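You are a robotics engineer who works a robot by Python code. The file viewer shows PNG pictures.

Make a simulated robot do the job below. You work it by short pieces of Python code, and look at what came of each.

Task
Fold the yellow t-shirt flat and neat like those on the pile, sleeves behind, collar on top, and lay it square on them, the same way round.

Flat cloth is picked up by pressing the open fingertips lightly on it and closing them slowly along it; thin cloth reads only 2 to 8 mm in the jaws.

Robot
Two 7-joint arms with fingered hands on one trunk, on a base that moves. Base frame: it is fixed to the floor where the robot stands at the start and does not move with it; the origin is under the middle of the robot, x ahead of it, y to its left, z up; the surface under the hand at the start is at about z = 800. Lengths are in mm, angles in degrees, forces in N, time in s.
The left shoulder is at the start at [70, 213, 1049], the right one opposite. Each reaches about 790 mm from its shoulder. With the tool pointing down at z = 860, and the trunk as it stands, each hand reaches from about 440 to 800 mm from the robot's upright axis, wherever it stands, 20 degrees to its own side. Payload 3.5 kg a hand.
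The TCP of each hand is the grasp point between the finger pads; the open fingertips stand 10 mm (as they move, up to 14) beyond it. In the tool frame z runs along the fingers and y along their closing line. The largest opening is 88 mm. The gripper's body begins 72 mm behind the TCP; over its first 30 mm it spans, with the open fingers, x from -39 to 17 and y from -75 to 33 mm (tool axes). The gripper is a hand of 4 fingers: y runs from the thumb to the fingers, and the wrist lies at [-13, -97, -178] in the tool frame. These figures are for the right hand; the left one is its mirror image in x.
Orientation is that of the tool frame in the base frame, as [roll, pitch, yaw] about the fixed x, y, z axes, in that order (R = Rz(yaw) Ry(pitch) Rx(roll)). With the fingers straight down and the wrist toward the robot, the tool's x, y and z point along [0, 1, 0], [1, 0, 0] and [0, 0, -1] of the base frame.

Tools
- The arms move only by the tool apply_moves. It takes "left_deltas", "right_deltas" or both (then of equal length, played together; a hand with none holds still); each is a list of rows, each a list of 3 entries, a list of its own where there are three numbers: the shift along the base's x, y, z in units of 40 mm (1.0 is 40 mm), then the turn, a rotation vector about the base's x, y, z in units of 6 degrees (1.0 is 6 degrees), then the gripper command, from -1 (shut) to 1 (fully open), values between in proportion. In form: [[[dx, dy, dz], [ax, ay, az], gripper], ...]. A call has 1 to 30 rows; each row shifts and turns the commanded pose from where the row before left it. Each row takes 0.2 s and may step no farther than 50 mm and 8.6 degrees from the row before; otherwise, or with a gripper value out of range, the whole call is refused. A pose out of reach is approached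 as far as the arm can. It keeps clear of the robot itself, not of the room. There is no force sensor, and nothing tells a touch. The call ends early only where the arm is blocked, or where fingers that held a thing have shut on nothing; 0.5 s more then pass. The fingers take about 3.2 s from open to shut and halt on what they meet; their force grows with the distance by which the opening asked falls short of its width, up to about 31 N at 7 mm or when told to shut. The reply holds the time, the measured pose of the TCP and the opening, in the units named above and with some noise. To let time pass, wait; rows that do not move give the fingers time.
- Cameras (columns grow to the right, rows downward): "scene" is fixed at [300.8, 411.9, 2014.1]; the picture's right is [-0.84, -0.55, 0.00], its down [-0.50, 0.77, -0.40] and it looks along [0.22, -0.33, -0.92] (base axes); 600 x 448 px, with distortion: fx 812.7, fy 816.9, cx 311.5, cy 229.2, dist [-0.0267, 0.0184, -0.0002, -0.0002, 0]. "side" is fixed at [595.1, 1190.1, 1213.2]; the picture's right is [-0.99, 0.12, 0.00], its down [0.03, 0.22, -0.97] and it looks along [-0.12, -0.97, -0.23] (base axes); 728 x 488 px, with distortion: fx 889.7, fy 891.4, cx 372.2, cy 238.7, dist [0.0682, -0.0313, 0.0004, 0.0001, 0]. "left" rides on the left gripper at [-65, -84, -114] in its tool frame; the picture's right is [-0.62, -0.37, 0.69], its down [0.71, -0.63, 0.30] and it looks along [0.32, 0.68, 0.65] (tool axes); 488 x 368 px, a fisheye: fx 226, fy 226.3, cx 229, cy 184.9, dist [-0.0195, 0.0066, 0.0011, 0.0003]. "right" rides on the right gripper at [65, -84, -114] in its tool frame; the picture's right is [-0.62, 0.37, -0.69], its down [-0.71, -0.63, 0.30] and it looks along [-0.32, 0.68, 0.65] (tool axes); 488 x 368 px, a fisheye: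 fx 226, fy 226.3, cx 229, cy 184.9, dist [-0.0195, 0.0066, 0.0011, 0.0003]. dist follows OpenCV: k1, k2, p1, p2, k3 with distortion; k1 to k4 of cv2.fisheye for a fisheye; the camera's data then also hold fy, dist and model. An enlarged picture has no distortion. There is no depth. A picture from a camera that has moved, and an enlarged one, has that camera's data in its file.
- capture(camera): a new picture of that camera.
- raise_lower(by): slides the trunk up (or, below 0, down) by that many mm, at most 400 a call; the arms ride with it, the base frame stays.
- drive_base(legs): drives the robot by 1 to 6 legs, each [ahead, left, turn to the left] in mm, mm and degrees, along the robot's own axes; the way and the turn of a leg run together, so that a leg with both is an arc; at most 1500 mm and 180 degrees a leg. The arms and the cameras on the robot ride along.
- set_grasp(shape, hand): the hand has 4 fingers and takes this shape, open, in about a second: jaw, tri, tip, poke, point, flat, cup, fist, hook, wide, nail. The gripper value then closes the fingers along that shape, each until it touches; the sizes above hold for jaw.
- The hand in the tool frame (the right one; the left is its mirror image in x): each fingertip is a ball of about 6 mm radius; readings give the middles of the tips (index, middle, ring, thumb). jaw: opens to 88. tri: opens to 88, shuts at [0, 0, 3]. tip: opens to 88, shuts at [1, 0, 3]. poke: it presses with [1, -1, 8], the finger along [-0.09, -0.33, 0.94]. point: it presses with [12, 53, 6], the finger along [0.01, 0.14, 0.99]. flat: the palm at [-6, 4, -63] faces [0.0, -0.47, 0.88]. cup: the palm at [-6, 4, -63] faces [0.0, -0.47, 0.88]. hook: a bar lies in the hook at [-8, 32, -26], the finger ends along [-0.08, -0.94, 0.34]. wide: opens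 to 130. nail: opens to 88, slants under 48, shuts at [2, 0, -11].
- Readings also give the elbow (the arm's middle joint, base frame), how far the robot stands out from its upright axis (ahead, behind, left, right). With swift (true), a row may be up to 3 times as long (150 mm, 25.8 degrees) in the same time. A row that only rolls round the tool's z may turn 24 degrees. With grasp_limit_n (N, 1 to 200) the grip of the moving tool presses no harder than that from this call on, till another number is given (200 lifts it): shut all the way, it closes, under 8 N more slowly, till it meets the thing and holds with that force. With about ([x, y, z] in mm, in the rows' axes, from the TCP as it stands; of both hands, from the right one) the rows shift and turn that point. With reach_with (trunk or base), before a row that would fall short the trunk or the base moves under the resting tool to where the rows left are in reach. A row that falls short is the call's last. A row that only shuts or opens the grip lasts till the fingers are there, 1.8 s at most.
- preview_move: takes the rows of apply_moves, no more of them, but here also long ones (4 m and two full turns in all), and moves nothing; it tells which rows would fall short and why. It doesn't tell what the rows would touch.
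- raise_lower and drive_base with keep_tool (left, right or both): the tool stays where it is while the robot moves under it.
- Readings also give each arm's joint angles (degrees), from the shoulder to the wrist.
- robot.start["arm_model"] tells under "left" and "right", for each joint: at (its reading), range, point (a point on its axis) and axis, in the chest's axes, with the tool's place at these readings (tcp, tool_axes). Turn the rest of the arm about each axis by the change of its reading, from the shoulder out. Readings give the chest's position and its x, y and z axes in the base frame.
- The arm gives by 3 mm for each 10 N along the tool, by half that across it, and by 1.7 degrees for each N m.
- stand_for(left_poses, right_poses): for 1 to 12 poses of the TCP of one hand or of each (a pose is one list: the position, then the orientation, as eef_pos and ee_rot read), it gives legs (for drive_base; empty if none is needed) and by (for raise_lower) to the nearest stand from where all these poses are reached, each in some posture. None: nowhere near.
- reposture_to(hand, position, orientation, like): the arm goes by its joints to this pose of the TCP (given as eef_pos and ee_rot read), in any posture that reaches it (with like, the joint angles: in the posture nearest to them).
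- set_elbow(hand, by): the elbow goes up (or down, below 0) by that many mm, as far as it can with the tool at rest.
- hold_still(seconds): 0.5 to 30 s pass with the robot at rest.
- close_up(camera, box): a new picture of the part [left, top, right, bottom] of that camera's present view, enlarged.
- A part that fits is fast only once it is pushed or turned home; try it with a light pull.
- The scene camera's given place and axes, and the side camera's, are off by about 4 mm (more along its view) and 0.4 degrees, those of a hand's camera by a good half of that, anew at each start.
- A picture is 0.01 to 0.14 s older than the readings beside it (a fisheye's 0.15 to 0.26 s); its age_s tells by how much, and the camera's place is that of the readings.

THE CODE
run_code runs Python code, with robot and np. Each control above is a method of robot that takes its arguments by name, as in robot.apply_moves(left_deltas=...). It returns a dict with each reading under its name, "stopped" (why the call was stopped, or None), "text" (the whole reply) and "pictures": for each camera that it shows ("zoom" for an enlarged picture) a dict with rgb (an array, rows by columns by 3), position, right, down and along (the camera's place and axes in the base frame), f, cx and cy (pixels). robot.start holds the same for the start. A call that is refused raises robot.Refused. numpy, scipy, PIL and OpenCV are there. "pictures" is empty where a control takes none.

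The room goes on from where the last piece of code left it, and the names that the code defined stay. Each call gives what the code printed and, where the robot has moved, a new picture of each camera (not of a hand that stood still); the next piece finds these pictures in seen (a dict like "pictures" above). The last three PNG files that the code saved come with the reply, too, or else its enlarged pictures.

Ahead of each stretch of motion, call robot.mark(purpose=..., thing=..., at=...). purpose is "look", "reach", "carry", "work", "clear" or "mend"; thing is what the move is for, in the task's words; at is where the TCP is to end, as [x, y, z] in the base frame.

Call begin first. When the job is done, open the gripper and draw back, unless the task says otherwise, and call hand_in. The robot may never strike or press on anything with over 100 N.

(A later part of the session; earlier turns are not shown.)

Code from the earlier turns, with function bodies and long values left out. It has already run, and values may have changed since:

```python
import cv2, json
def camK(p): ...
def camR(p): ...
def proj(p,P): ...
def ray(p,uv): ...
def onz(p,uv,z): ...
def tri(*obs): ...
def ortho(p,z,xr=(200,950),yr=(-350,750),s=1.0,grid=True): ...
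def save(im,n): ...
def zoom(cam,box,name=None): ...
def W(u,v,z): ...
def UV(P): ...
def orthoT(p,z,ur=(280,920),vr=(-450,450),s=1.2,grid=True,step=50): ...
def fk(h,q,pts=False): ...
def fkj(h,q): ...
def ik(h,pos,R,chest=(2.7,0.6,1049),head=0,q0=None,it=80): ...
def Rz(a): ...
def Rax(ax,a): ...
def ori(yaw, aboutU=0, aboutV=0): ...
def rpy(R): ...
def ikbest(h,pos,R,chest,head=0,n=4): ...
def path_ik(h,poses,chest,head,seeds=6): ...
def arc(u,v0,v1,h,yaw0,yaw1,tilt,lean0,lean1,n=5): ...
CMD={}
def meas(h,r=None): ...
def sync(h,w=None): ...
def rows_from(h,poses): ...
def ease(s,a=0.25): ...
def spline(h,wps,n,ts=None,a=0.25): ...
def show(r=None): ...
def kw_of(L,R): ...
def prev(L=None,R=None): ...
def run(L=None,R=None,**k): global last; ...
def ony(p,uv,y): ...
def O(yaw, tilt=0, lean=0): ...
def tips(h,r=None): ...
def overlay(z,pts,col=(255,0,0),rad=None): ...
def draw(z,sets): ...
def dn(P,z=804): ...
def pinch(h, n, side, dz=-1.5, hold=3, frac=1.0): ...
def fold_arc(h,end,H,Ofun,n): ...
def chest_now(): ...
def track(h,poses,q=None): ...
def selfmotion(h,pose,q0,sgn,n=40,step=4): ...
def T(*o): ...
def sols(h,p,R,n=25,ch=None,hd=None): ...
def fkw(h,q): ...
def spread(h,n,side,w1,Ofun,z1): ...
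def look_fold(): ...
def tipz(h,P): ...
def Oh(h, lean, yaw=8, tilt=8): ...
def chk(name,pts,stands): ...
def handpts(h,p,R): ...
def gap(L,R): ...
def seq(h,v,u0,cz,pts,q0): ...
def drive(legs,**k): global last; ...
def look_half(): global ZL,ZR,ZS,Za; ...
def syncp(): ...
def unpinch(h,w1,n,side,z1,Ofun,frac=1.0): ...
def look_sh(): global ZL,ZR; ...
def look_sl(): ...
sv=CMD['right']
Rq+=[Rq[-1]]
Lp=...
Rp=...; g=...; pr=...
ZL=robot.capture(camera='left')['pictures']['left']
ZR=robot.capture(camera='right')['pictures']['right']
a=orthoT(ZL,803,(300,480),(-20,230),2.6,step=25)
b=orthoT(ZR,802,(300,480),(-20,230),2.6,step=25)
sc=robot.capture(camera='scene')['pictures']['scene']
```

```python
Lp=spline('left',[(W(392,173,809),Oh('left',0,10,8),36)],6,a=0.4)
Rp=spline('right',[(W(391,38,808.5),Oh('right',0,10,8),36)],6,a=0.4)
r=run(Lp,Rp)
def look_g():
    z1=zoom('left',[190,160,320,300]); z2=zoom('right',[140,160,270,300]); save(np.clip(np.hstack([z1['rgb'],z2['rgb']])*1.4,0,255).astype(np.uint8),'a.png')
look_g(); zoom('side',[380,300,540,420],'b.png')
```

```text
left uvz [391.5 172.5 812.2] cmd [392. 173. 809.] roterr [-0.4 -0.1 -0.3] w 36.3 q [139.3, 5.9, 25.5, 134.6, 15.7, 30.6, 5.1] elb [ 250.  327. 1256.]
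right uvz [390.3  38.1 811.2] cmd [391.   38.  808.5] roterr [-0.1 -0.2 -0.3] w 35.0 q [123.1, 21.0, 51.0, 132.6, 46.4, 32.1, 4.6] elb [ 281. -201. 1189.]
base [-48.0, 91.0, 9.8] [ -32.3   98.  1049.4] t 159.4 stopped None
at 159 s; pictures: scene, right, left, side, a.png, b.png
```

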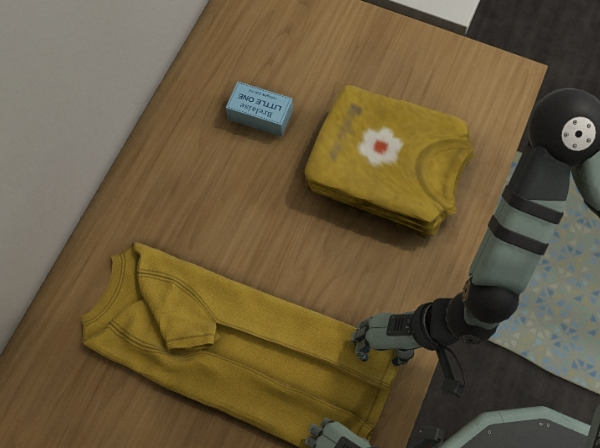

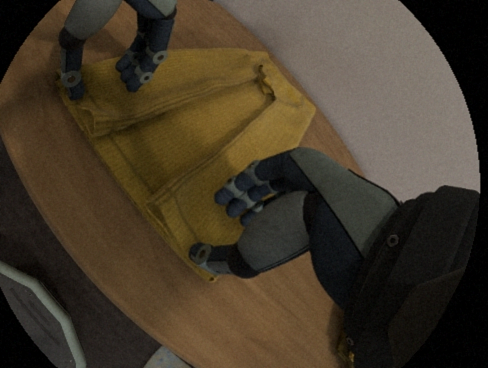

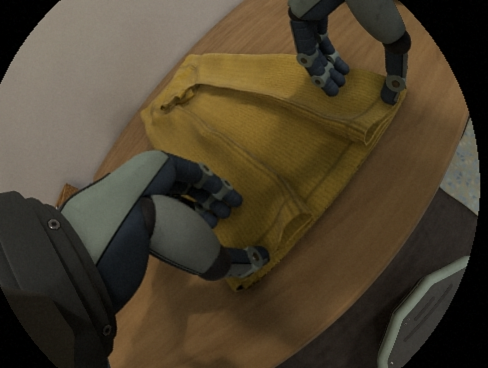

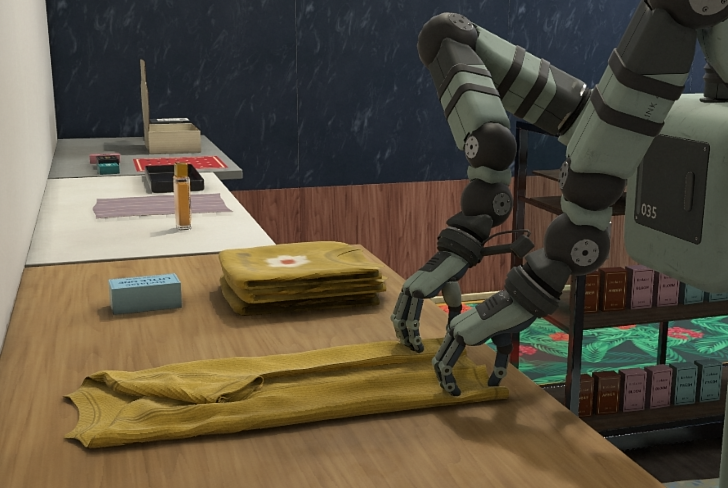

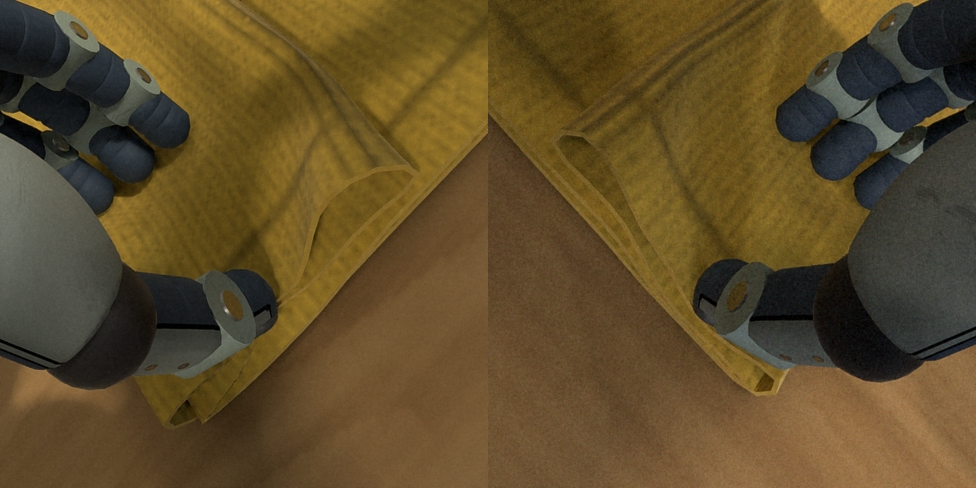

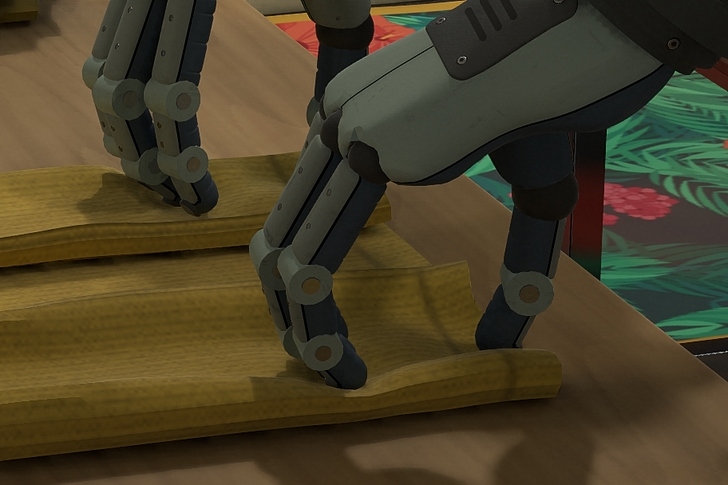

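```python
robot.mark(purpose='work',thing='yellow t-shirt, pinch the hem',at=list(W(405,40,809)))
Lp=pinch('left',10,+1,dz=0.5,frac=0.9); Rp=pinch('right',10,+1,dz=0.5,frac=0.9)
r=run(Lp,Rp); look_g(); zoom('side',[340,300,540,430],'b.png')
sc=robot.capture(camera='scene')['pictures']['scene']; save(orthoT(sc,808,(300,900),(-100,260),1.3),'c.png')
print(UV(tips('left')).round(1),UV(tips('right')).round(1))
```

```text
left uvz [405.5 170.5 811.7] cmd [406.2 170.5 809.5] roterr [-0.4 -0.3 -0.3] w 5.3 q [138.5, 6.0, 25.3, 131.8, 15.1, 28.8, 3.8] elb [ 252.  328. 1253.]
right uvz [404.7  40.  810.5] cmd [405.2  40.5 809. ] roterr [-0.1 -0.2 -0.3] w 5.5 q [122.5, 21.2, 50.8, 129.4, 44.9, 30.5, 1.5] elb [ 283. -202. 1186.]
base [-47.9, 91.0, 9.8] [ -31.8   97.8 1049.1] t 162.4 stopped None
[[414.8 161.8 809.3]
 [414.9 176.9 807.9]
 [413.7 192.2 807.7]
 [403.4 167.8 813.7]] [[414.9  48.5 808.3]
 [416.3  34.1 806.1]
 [412.   17.6 806.1]
 [403.   41.3 812.2]]
at 163 s; pictures: scene, right, left, side, a.png, b.png, c.png
```

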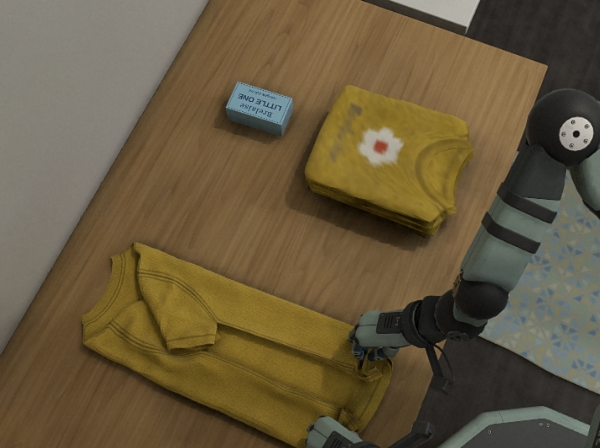

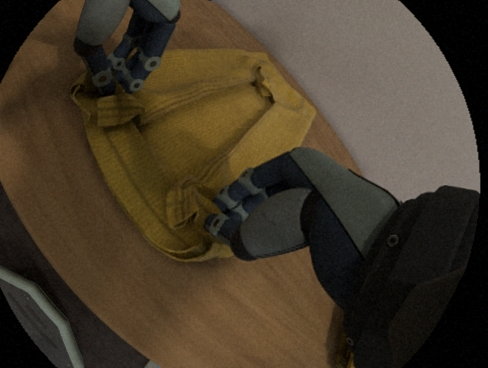

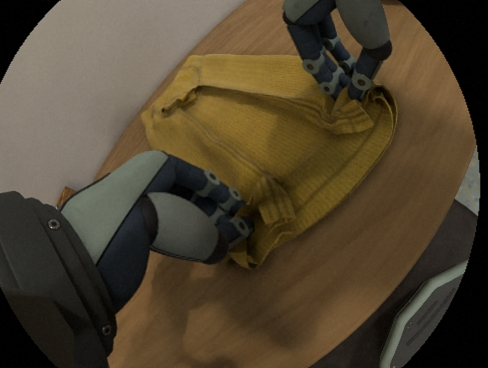

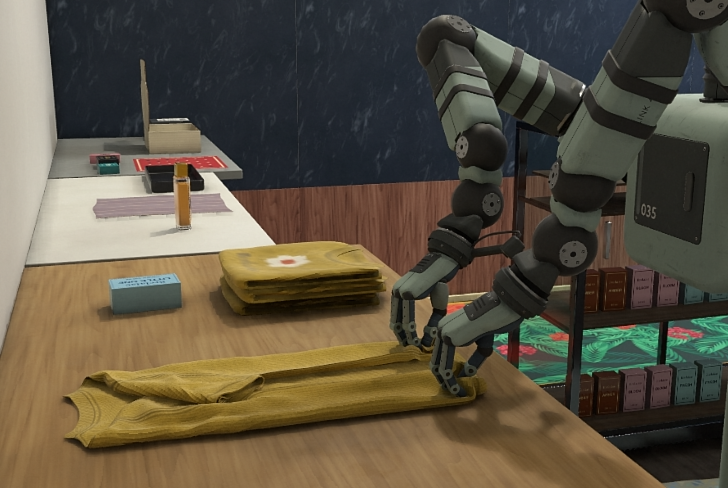

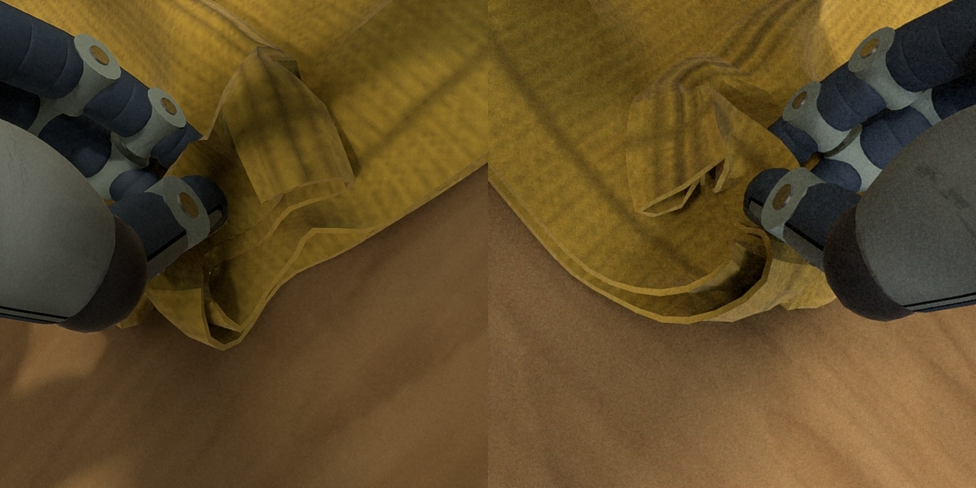

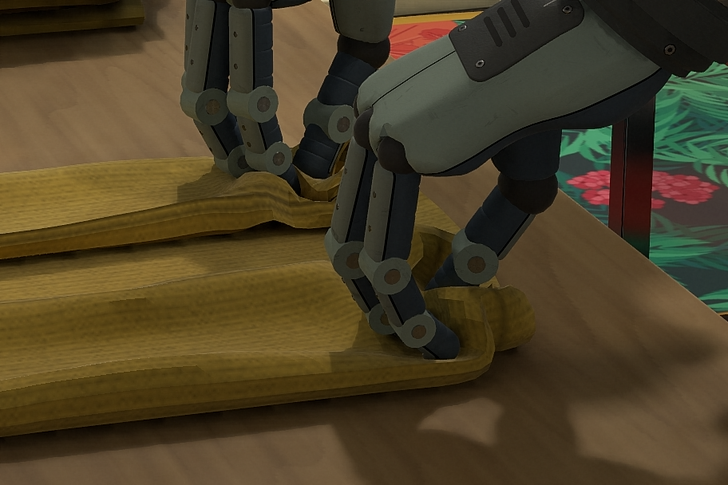

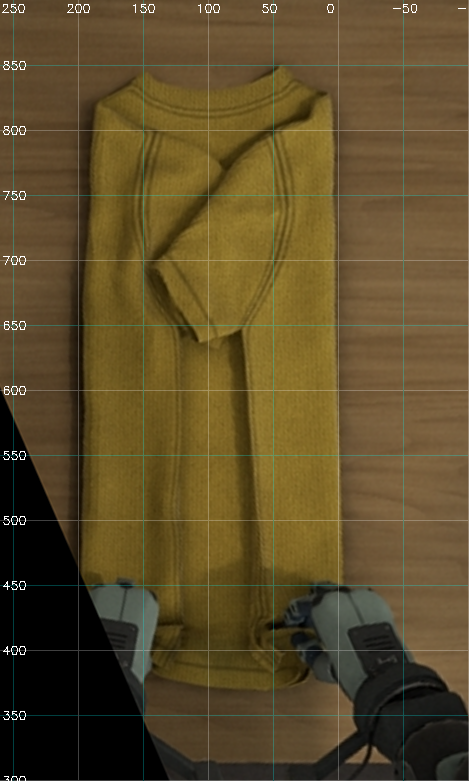

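```python
robot.mark(purpose='work',thing='yellow t-shirt, fold the hem up to the shoulders',at=list(W(780,36,835)))
Lp=spline('left',[(W(410,171,850),Oh('left',-3,10,8),0)],5,a=0.35)
Rp=spline('right',[(W(409,40,849),Oh('right',-3,10,8),0)],5,a=0.35)
r=run(Lp,Rp); 
def look_g2():
    a=robot.capture(camera='left')['pictures']['left']; b=robot.capture(camera='right')['pictures']['right']
    a=cv2.resize(a['rgb'][40:340,160:460],(600,600),interpolation=cv2.INTER_CUBIC); b=cv2.resize(b['rgb'][40:340,10:310],(600,600),interpolation=cv2.INTER_CUBIC)
    save(np.clip(np.hstack([a,b])*1.4,0,255).astype(np.uint8),'a.png')
look_g2(); zoom('side',[320,280,540,430],'b.png')
```

```text
left uvz [408.8 171.1 850.3] cmd [410. 171. 850.] roterr [-0.3 -0.4 -0.4] w 1.3 q [146.2, 8.5, 26.5, 131.0, 15.6, 17.0, 4.1] elb [ 223.  341. 1279.]
right uvz [409.5  39.9 848.9] cmd [409.  40. 849.] roterr [ 0.   0.  -0.3] w 4.4 q [128.8, 23.6, 53.5, 128.0, 46.2, 18.7, 1.2] elb [ 263. -213. 1211.]
base [-47.9, 91.0, 9.8] [ -30.9   98.2 1049.2] t 164.4 stopped None
at 165 s; pictures: scene, right, left, side, a.png, b.png
```

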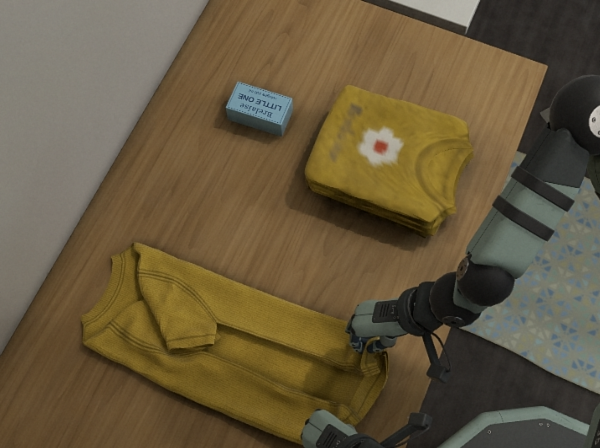

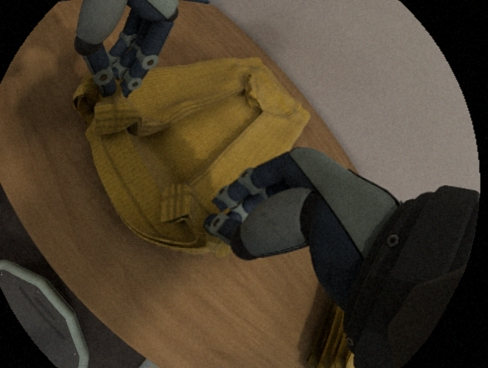

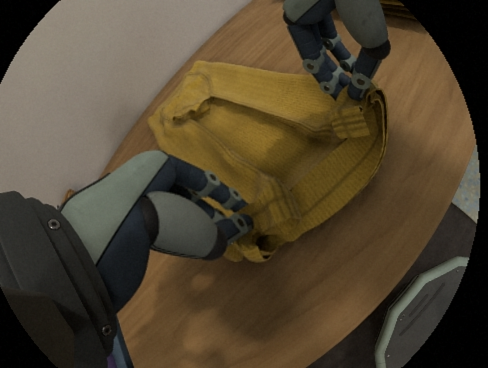

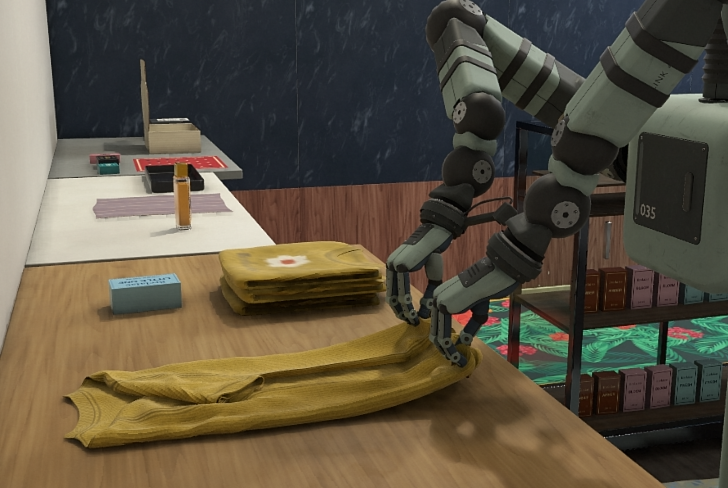

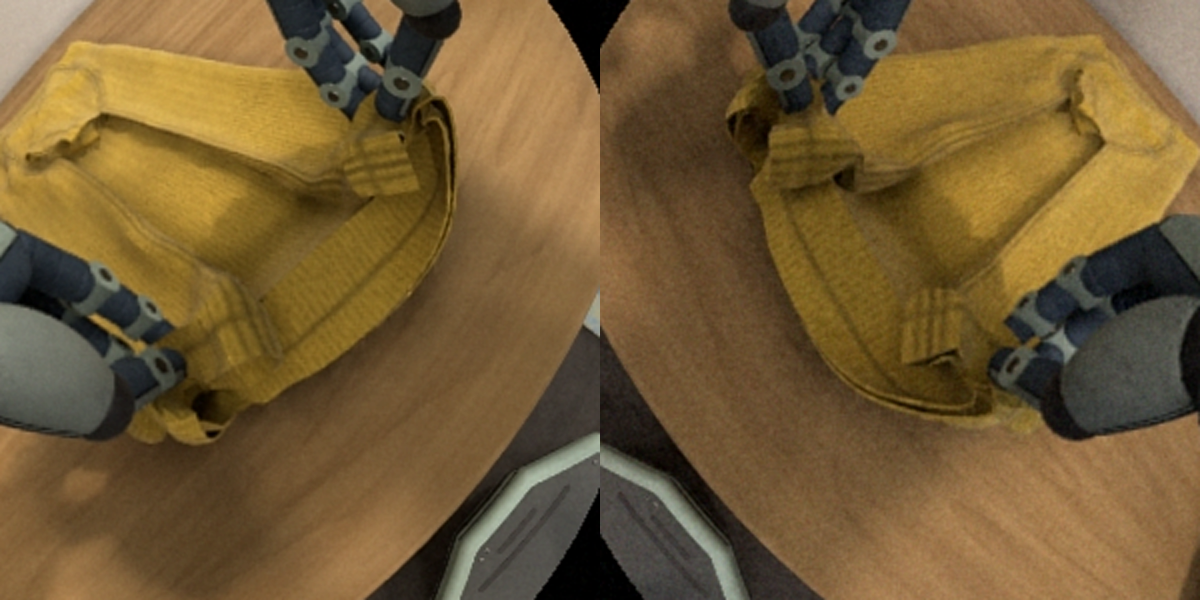

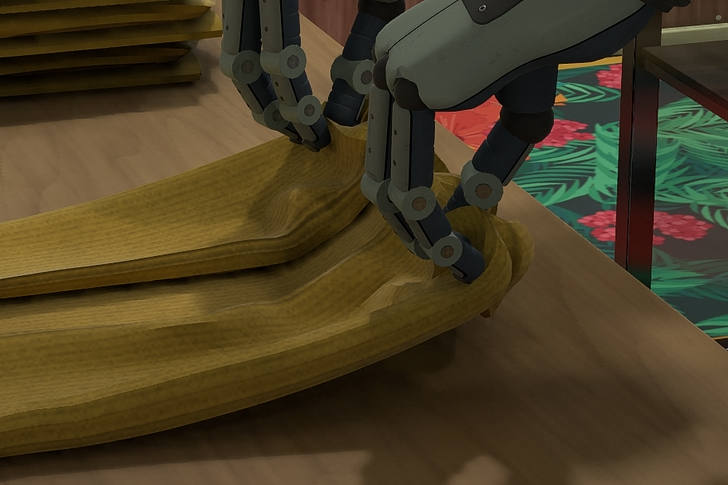

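```python
Lp=spline('left',[(W(432,174,896),Oh('left',-6,10,8),0),(W(470,176,940),Oh('left',-9,10,8),0),(W(512,176,963),Oh('left',-12,10,8),0)],10)
Rp=spline('right',[(W(431,37,895),Oh('right',-6,10,8),0),(W(469,35,939),Oh('right',-9,10,8),0),(W(511,35,962),Oh('right',-12,10,8),0)],10)
pr=prev(Lp,Rp)
if 'every row' in pr['text']:
    r=run(Lp,Rp)
    zoom('side',[200,180,540,440],'c.png')
    if not r['stopped']:
        r=drive([[145,0,0]]); syncp()
        look_g2(); zoom('side',[50,180,420,460],'b.png')
```

```text
left_deltas max step 21.3 1.2
right_deltas max step 21.3 1.2
every row is in reach
left fingertips at the last pose, as now bent (base frame): [[484.0, 255.0, 957.0], [475.0, 273.0, 960.0], [473.0, 285.0, 959.0], [473.0, 259.0, 964.0]]
right fingertips at the last pose, as now bent (base frame): [[504.0, 134.0, 957.0], [508.0, 118.0, 956.0], [507.0, 102.0, 958.0], [495.0, 125.0, 963.0]]
left uvz [510.7 176.3 963.4] cmd [512. 176. 963.] roterr [-0.3 -0.1 -0. ] w 0.2 q [148.2, 8.8, 25.8, 96.5, 15.4, -27.3, -3.0] elb [ 213.  342. 1285.]
right uvz [511.3  35.3 962.3] cmd [511.  35. 962.] roterr [-0.3 -0.3 -0.2] w 4.4 q [134.0, 18.9, 55.3, 91.3, 48.8, -20.2, -18.2] elb [ 252. -190. 1237.]
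base [-47.9, 91.0, 9.8] [ -30.2   98.2 1049.1] t 167.0 stopped None
left uvz [655.7 175.7 963.7] cmd [659.6 176.2 963. ] roterr [-0.3 -0.2 -0.1] w 0.2 q [148.2, 8.8, 25.8, 96.5, 15.4, -27.2, -3.0] elb [ 360.  342. 1285.]
right uvz [656.1  34.6 962.3] cmd [658.3  35.2 962. ] roterr [-0.3 -0.4 -0.1] w 4.4 q [134.0, 18.9, 55.3, 91.4, 48.8, -20.0, -18.1] elb [ 397. -190. 1237.]
base [97.1, 117.7, 9.7] [ 114.6   97.5 1049. ] t 169.5 stopped None
at 170 s; pictures: scene, right, left, side, c.png, a.png, b.png
```

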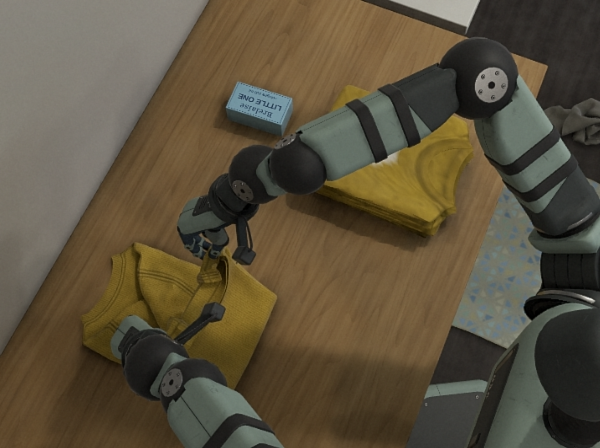

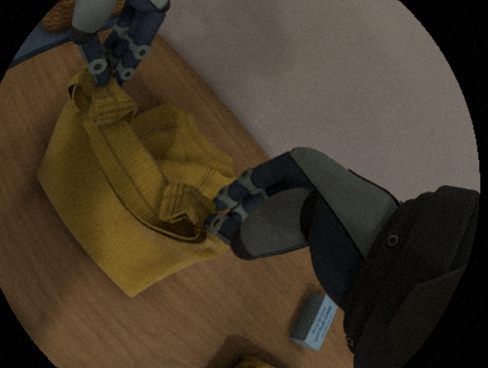

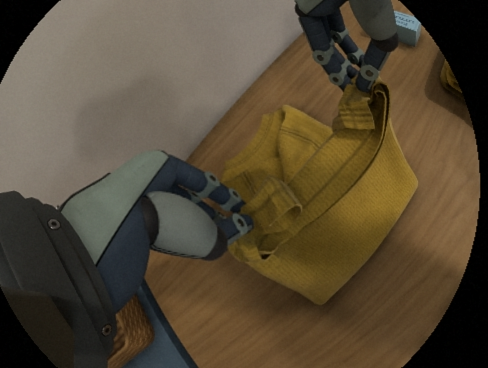

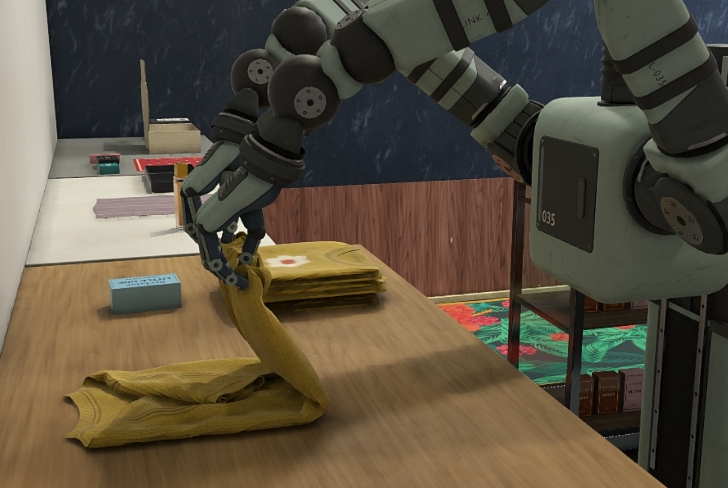

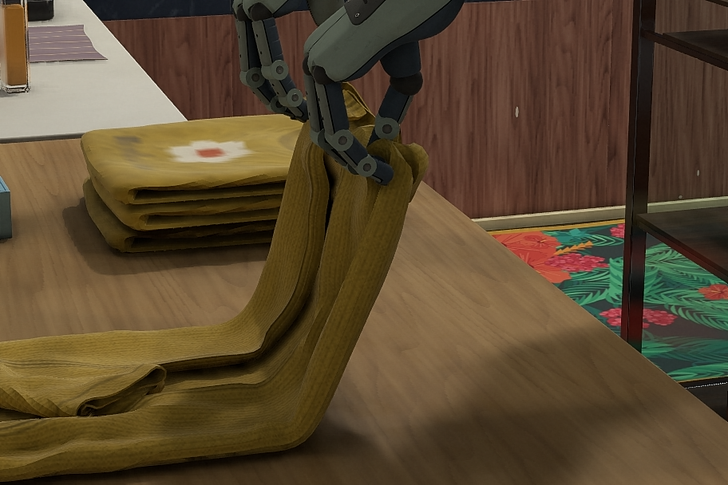

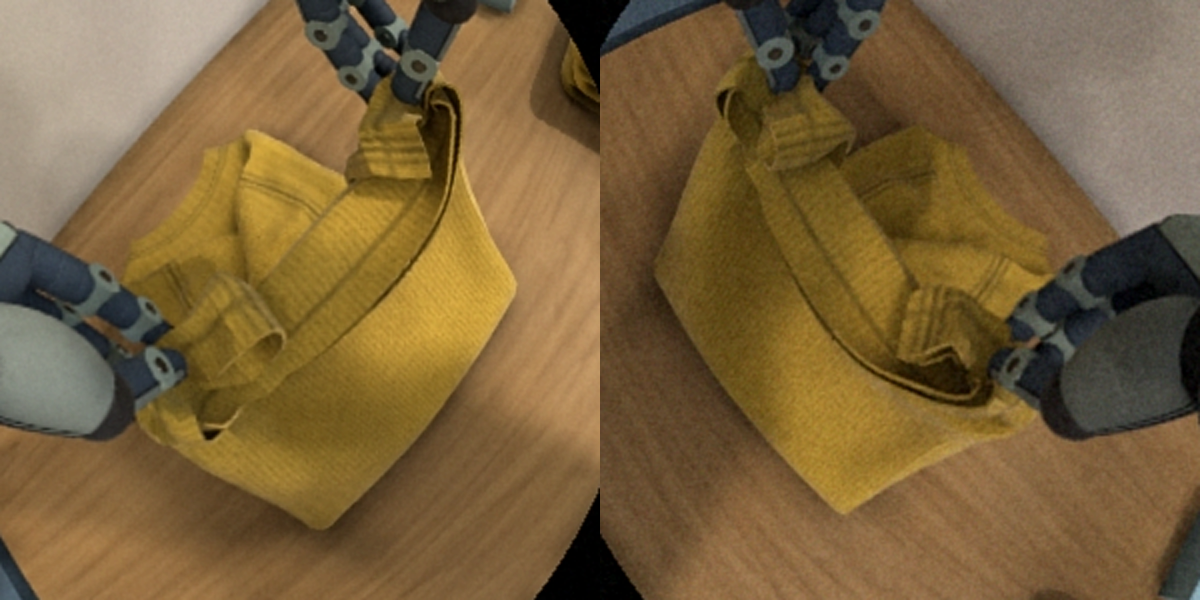

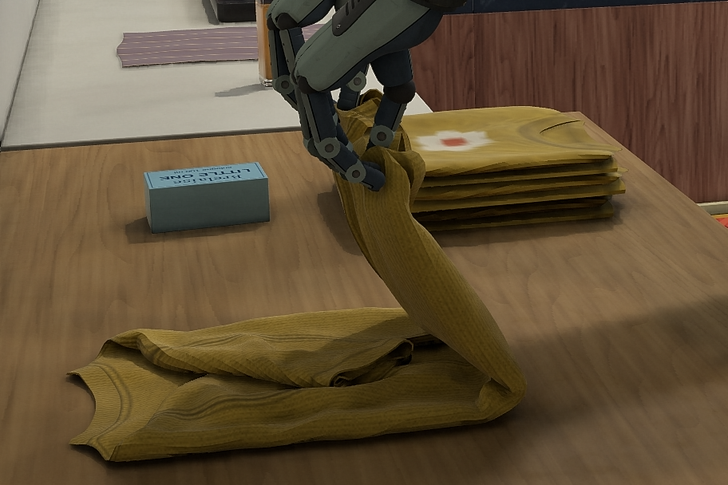

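```python
Lp=spline('left',[(W(706,175,932),Oh('left',-13,10,8),0),(W(745,174,882),Oh('left',-14,10,8),0),(W(758,173,838),Oh('left',-15,10,8),0)],11)
Rp=spline('right',[(W(706,34,931),Oh('right',-13,10,8),0),(W(745,33,881),Oh('right',-14,10,8),0),(W(758,32,838),Oh('right',-15,10,8),0)],11)
pr=prev(Lp,Rp)
def look_p():
    look_g2(); zoom('side',[40,300,360,470],'b.png'); z=zoom('scene',[60,210,300,420]); save(orthoT(z,816,(540,880),(-40,240),2.2,step=25),'c.png')
if 'every row' in pr['text']:
    r=run(Lp,Rp); look_p()
```

```text
left_deltas max step 21.1 0.4
right_deltas max step 20.9 0.4
every row is in reach
left fingertips at the last pose, as now bent (base frame): [[728.0, 296.0, 831.0], [718.0, 312.0, 834.0], [716.0, 324.0, 833.0], [717.0, 299.0, 838.0]]
right fingertips at the last pose, as now bent (base frame): [[748.0, 173.0, 833.0], [752.0, 158.0, 831.0], [751.0, 143.0, 833.0], [739.0, 165.0, 838.0]]
left uvz [758.7 172.7 837.8] cmd [758. 173. 838.] roterr [-0.3 -0.2 -0. ] w 0.0 q [117.8, 1.1, 21.3, 62.8, 10.3, -31.9, -7.5] elb [ 457.  303. 1163.]
right uvz [758.3  32.9 837.9] cmd [758.  32. 838.] roterr [-0.1 -0.4  0. ] w 4.2 q [110.9, 5.2, 44.8, 56.2, 36.9, -27.2, -28.5] elb [ 464. -123. 1135.]
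base [97.1, 117.7, 9.7] [ 115.9   97.6 1049.1] t 173.0 stopped None
at 173 s; pictures: scene, right, left, side, a.png, b.png, c.png
```

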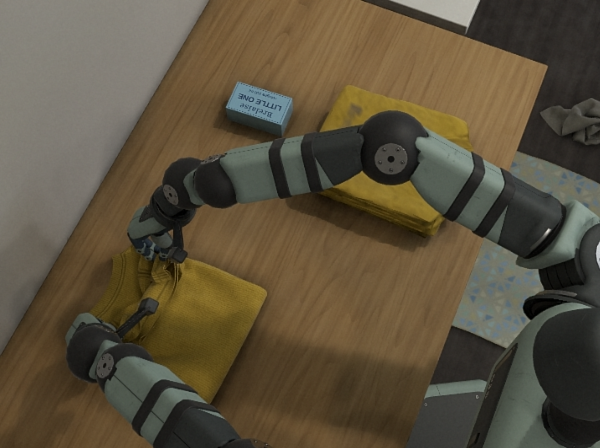

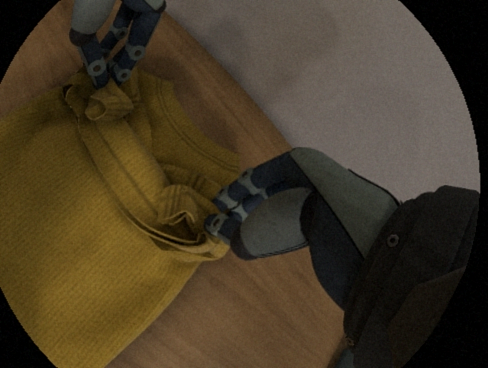

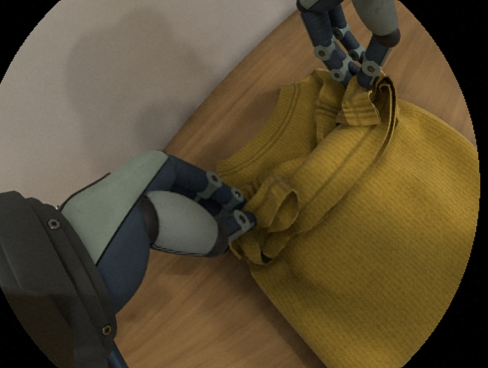

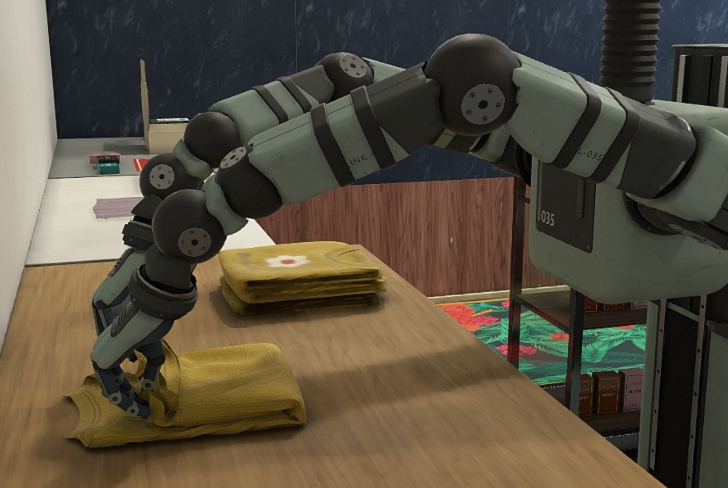

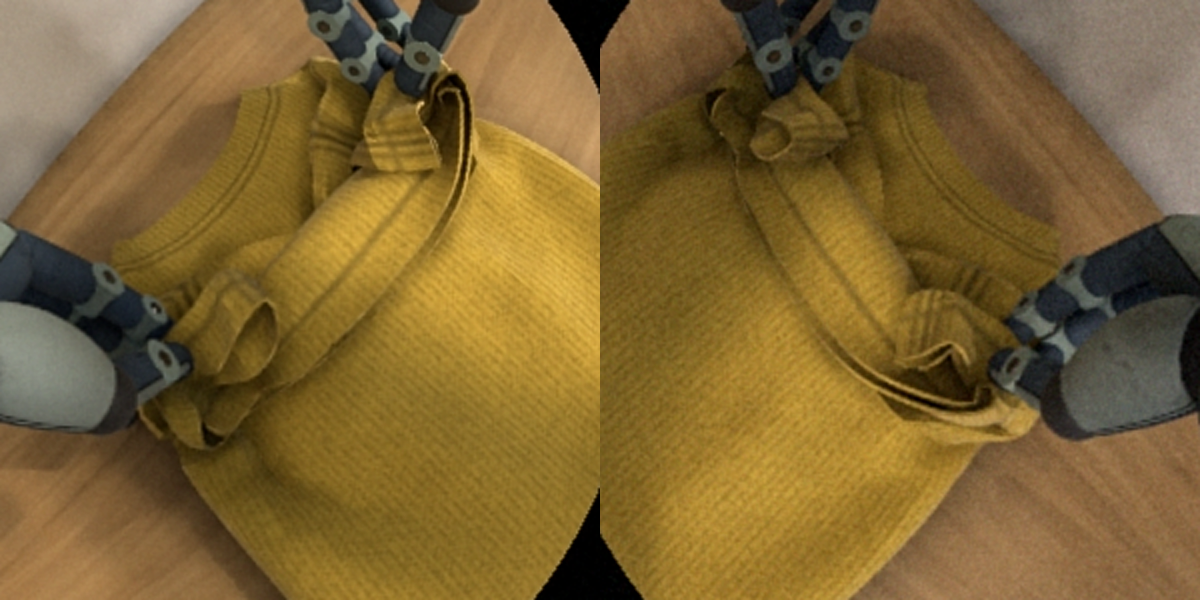

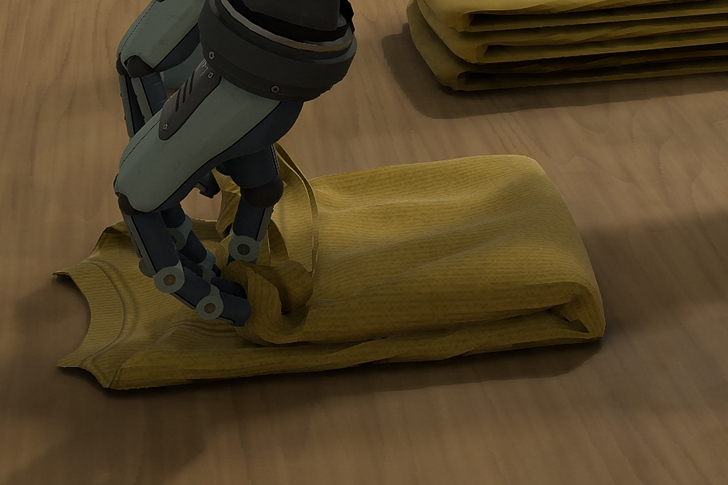

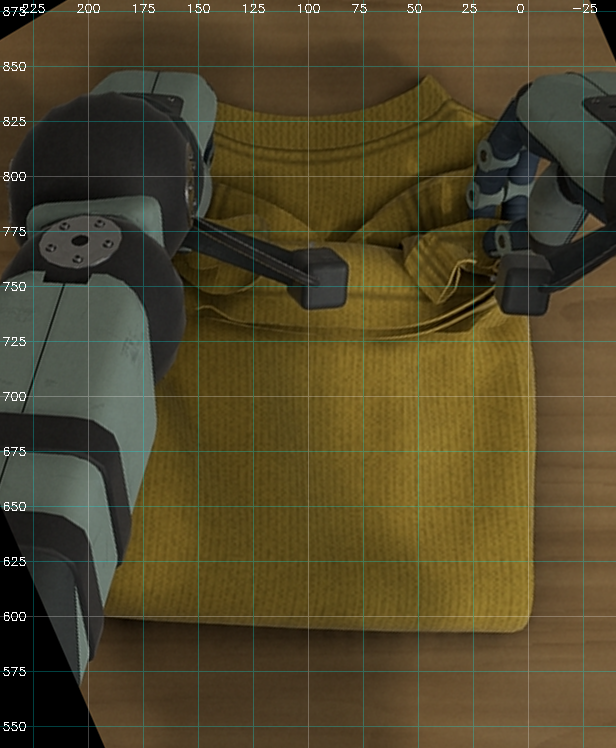

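```python
Lp=spline('left',[(W(761,173,832),Oh('left',-12,10,8),0)],3,a=0.4)
Rp=spline('right',[(W(769,32,832),Oh('right',-12,10,8),0)],3,a=0.4)
sv=dict(CMD); CMD['left']=Lp[-1]; CMD['right']=Rp[-1]
Lq=[(Lp[-1][0]+W(1.5*i,0,0.5*i),Oh('left',-12+1.2*i,10,8),min(28,6*i)) for i in range(1,7)]
Rq=[(Rp[-1][0]+W(1.5*i,0,0.5*i),Oh('right',-12+1.2*i,10,8),min(28,6*i)) for i in range(1,7)]
CMD['left']=Lq[-1]; CMD['right']=Rq[-1]
Lr=spline('left',[(W(768,173,878),Oh('left',-2,10,8),28)],5,a=0.35); Rr=spline('right',[(W(774,32,878),Oh('right',-2,10,8),28)],5,a=0.35)
CMD.update(sv)
Lp=Lp+Lq+Lr; Rp=Rp+Rq+Rr
pr=prev(Lp,Rp)
if 'every row' in pr['text']:
    r=run(Lp,Rp); look_p()
```

```text
left_deltas max step 13.2 1.6
right_deltas max step 13.3 1.6
every row is in reach
left fingertips at the last pose, as now bent (base frame): [[739.0, 295.0, 874.0], [731.0, 309.0, 875.0], [726.0, 327.0, 874.0], [727.0, 298.0, 878.0]]
right fingertips at the last pose, as now bent (base frame): [[765.0, 176.0, 875.0], [770.0, 161.0, 874.0], [767.0, 146.0, 875.0], [755.0, 168.0, 878.0]]
left uvz [769.1 173.7 877.6] cmd [768. 173. 878.] roterr [-0.5 -0.2  0. ] w 28.6 q [126.2, 3.2, 21.4, 75.3, 9.3, -15.6, -7.9] elb [ 436.  314. 1202.]
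right uvz [773.9  32.7 878.2] cmd [774.  32. 878.] roterr [-0.3 -0.2  0.1] w 25.3 q [116.4, 10.7, 48.1, 68.3, 34.7, -11.5, -28.4] elb [ 452. -151. 1163.]
base [97.1, 117.7, 9.7] [ 115.9   97.5 1049.1] t 176.3 stopped None
at 177 s; pictures: scene, right, left, side, a.png, b.png, c.png
```

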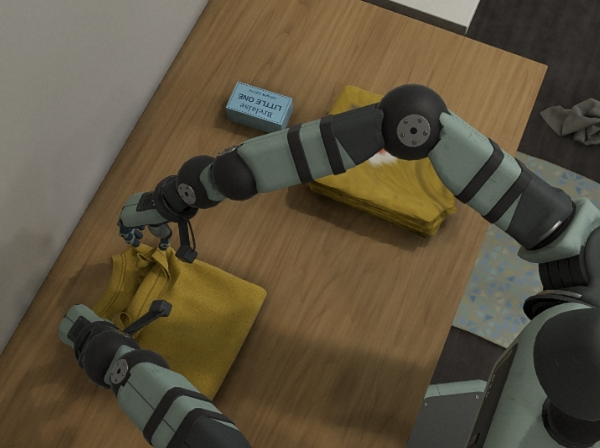

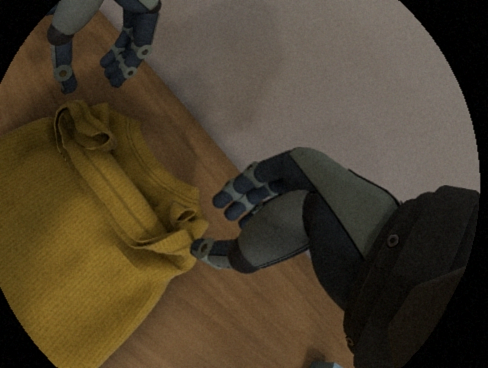

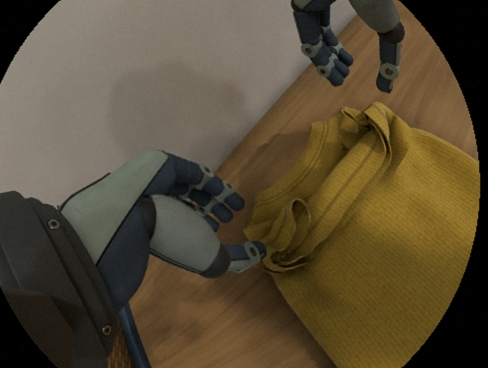

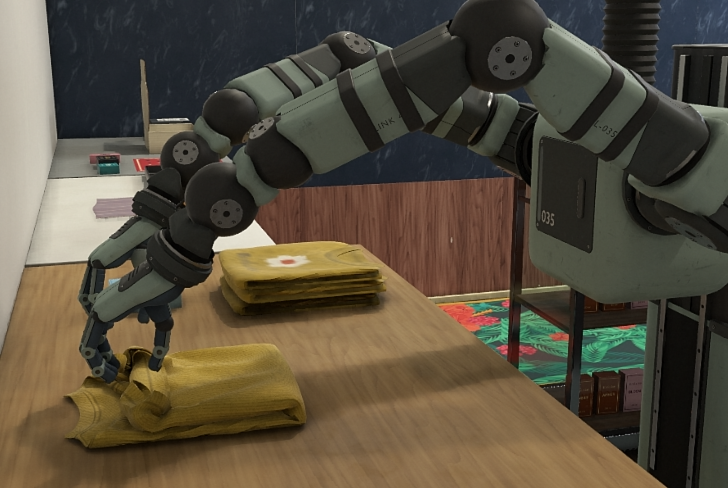

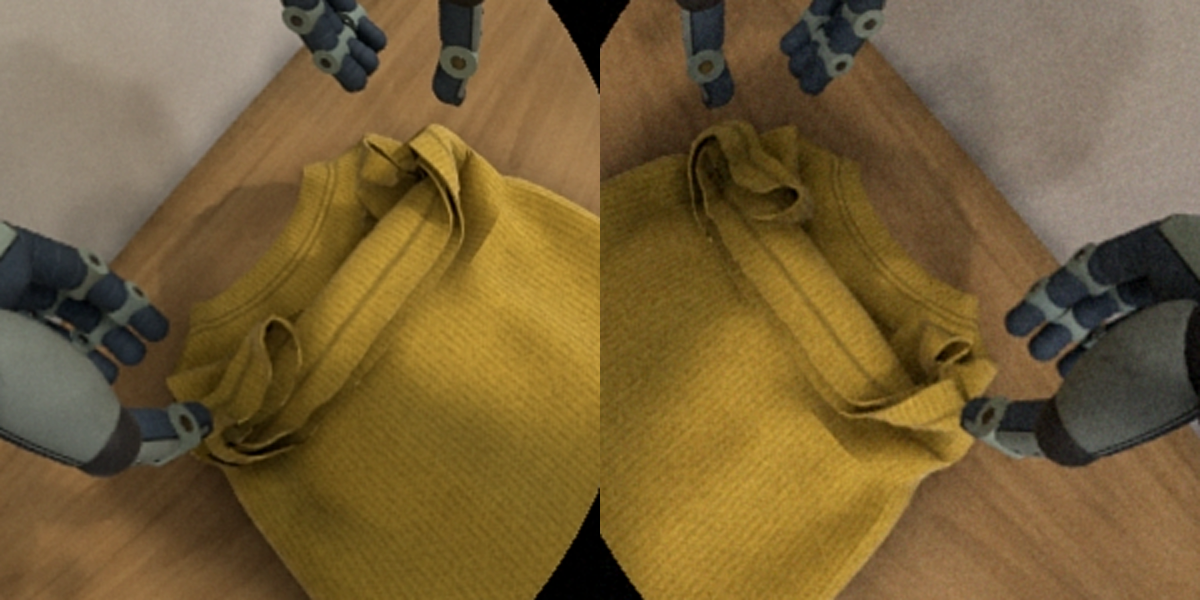

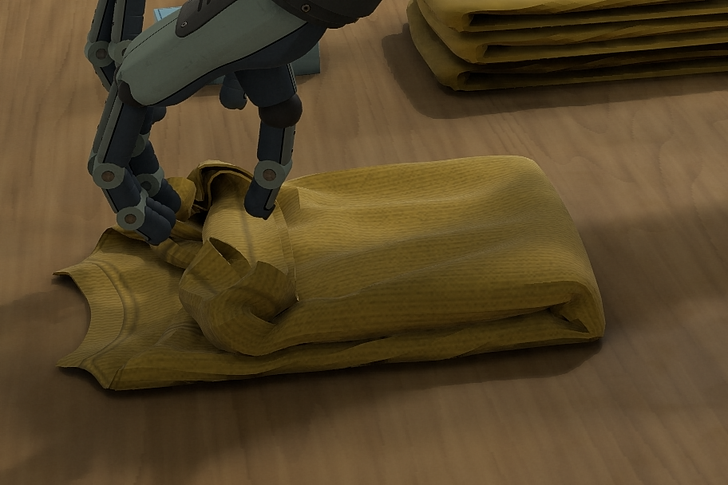

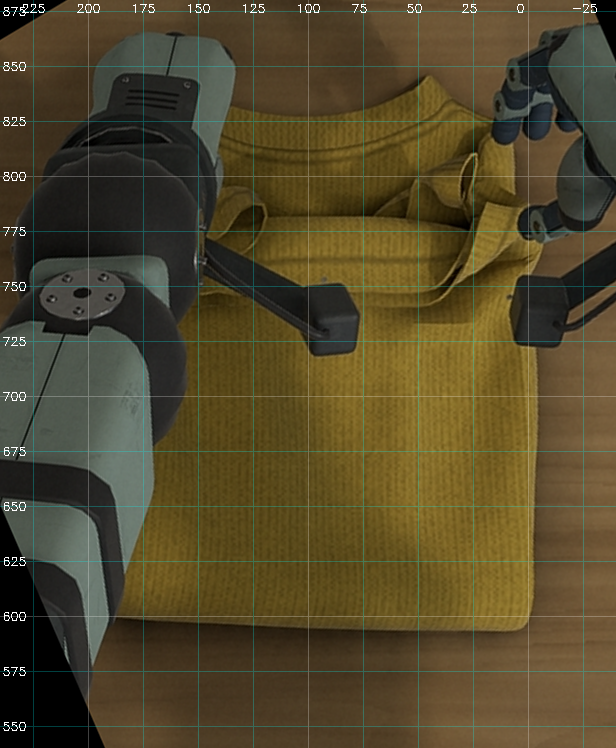

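```python
robot.mark(purpose='work',thing='yellow t-shirt, smooth the hem flat',at=list(W(755,52,820)))
Lp=spline('left',[(W(730,165,874),Oh('left',1,12,9),14),(W(712,161,848),Oh('left',2,12,9),4),(W(712,161,819),Oh('left',2,12,9),4)],10,a=0.2)
Rp=spline('right',[(W(733,39,874),Oh('right',1,12,9),14),(W(713,44,848),Oh('right',2,12,9),4),(W(713,44,818.5),Oh('right',2,12,9),4)],10,a=0.2)
g=gap(Lp,Rp); print(g); pr=prev(Lp,Rp)
if 'every row' in pr['text'] and g.min()>10:
    r=run(Lp,Rp); look_p()
```

```text
[31. 29. 28. 27. 23. 19. 18. 18. 18. 18.]
left_deltas max step 14.4 1.3
right_deltas max step 15.0 1.2
every row is in reach
left fingertips at the last pose, as now bent (base frame): [[694.0, 276.0, 818.0], [694.0, 291.0, 815.0], [695.0, 304.0, 816.0], [653.0, 282.0, 815.0]]
right fingertips at the last pose, as now bent (base frame): [[711.0, 180.0, 818.0], [717.0, 168.0, 815.0], [722.0, 154.0, 817.0], [675.0, 161.0, 814.0]]
left uvz [712.8 161.2 818.7] cmd [712. 161. 819.] roterr [-0.  -0.1  0.1] w 4.2 q [126.6, 4.3, 21.1, 94.7, 6.8, 6.8, -8.2] elb [ 435.  320. 1204.]
right uvz [712.6  44.6 819.2] cmd [713.   44.  818.5] roterr [-0.3 -0.5 -0.3] w 3.7 q [115.7, 17.0, 46.8, 92.2, 29.1, 11.0, -23.6] elb [ 448. -184. 1156.]
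base [97.1, 117.7, 9.7] [ 115.3   97.5 1049.1] t 179.2 stopped None
at 179 s; pictures: scene, right, left, side, a.png, b.png, c.png
```

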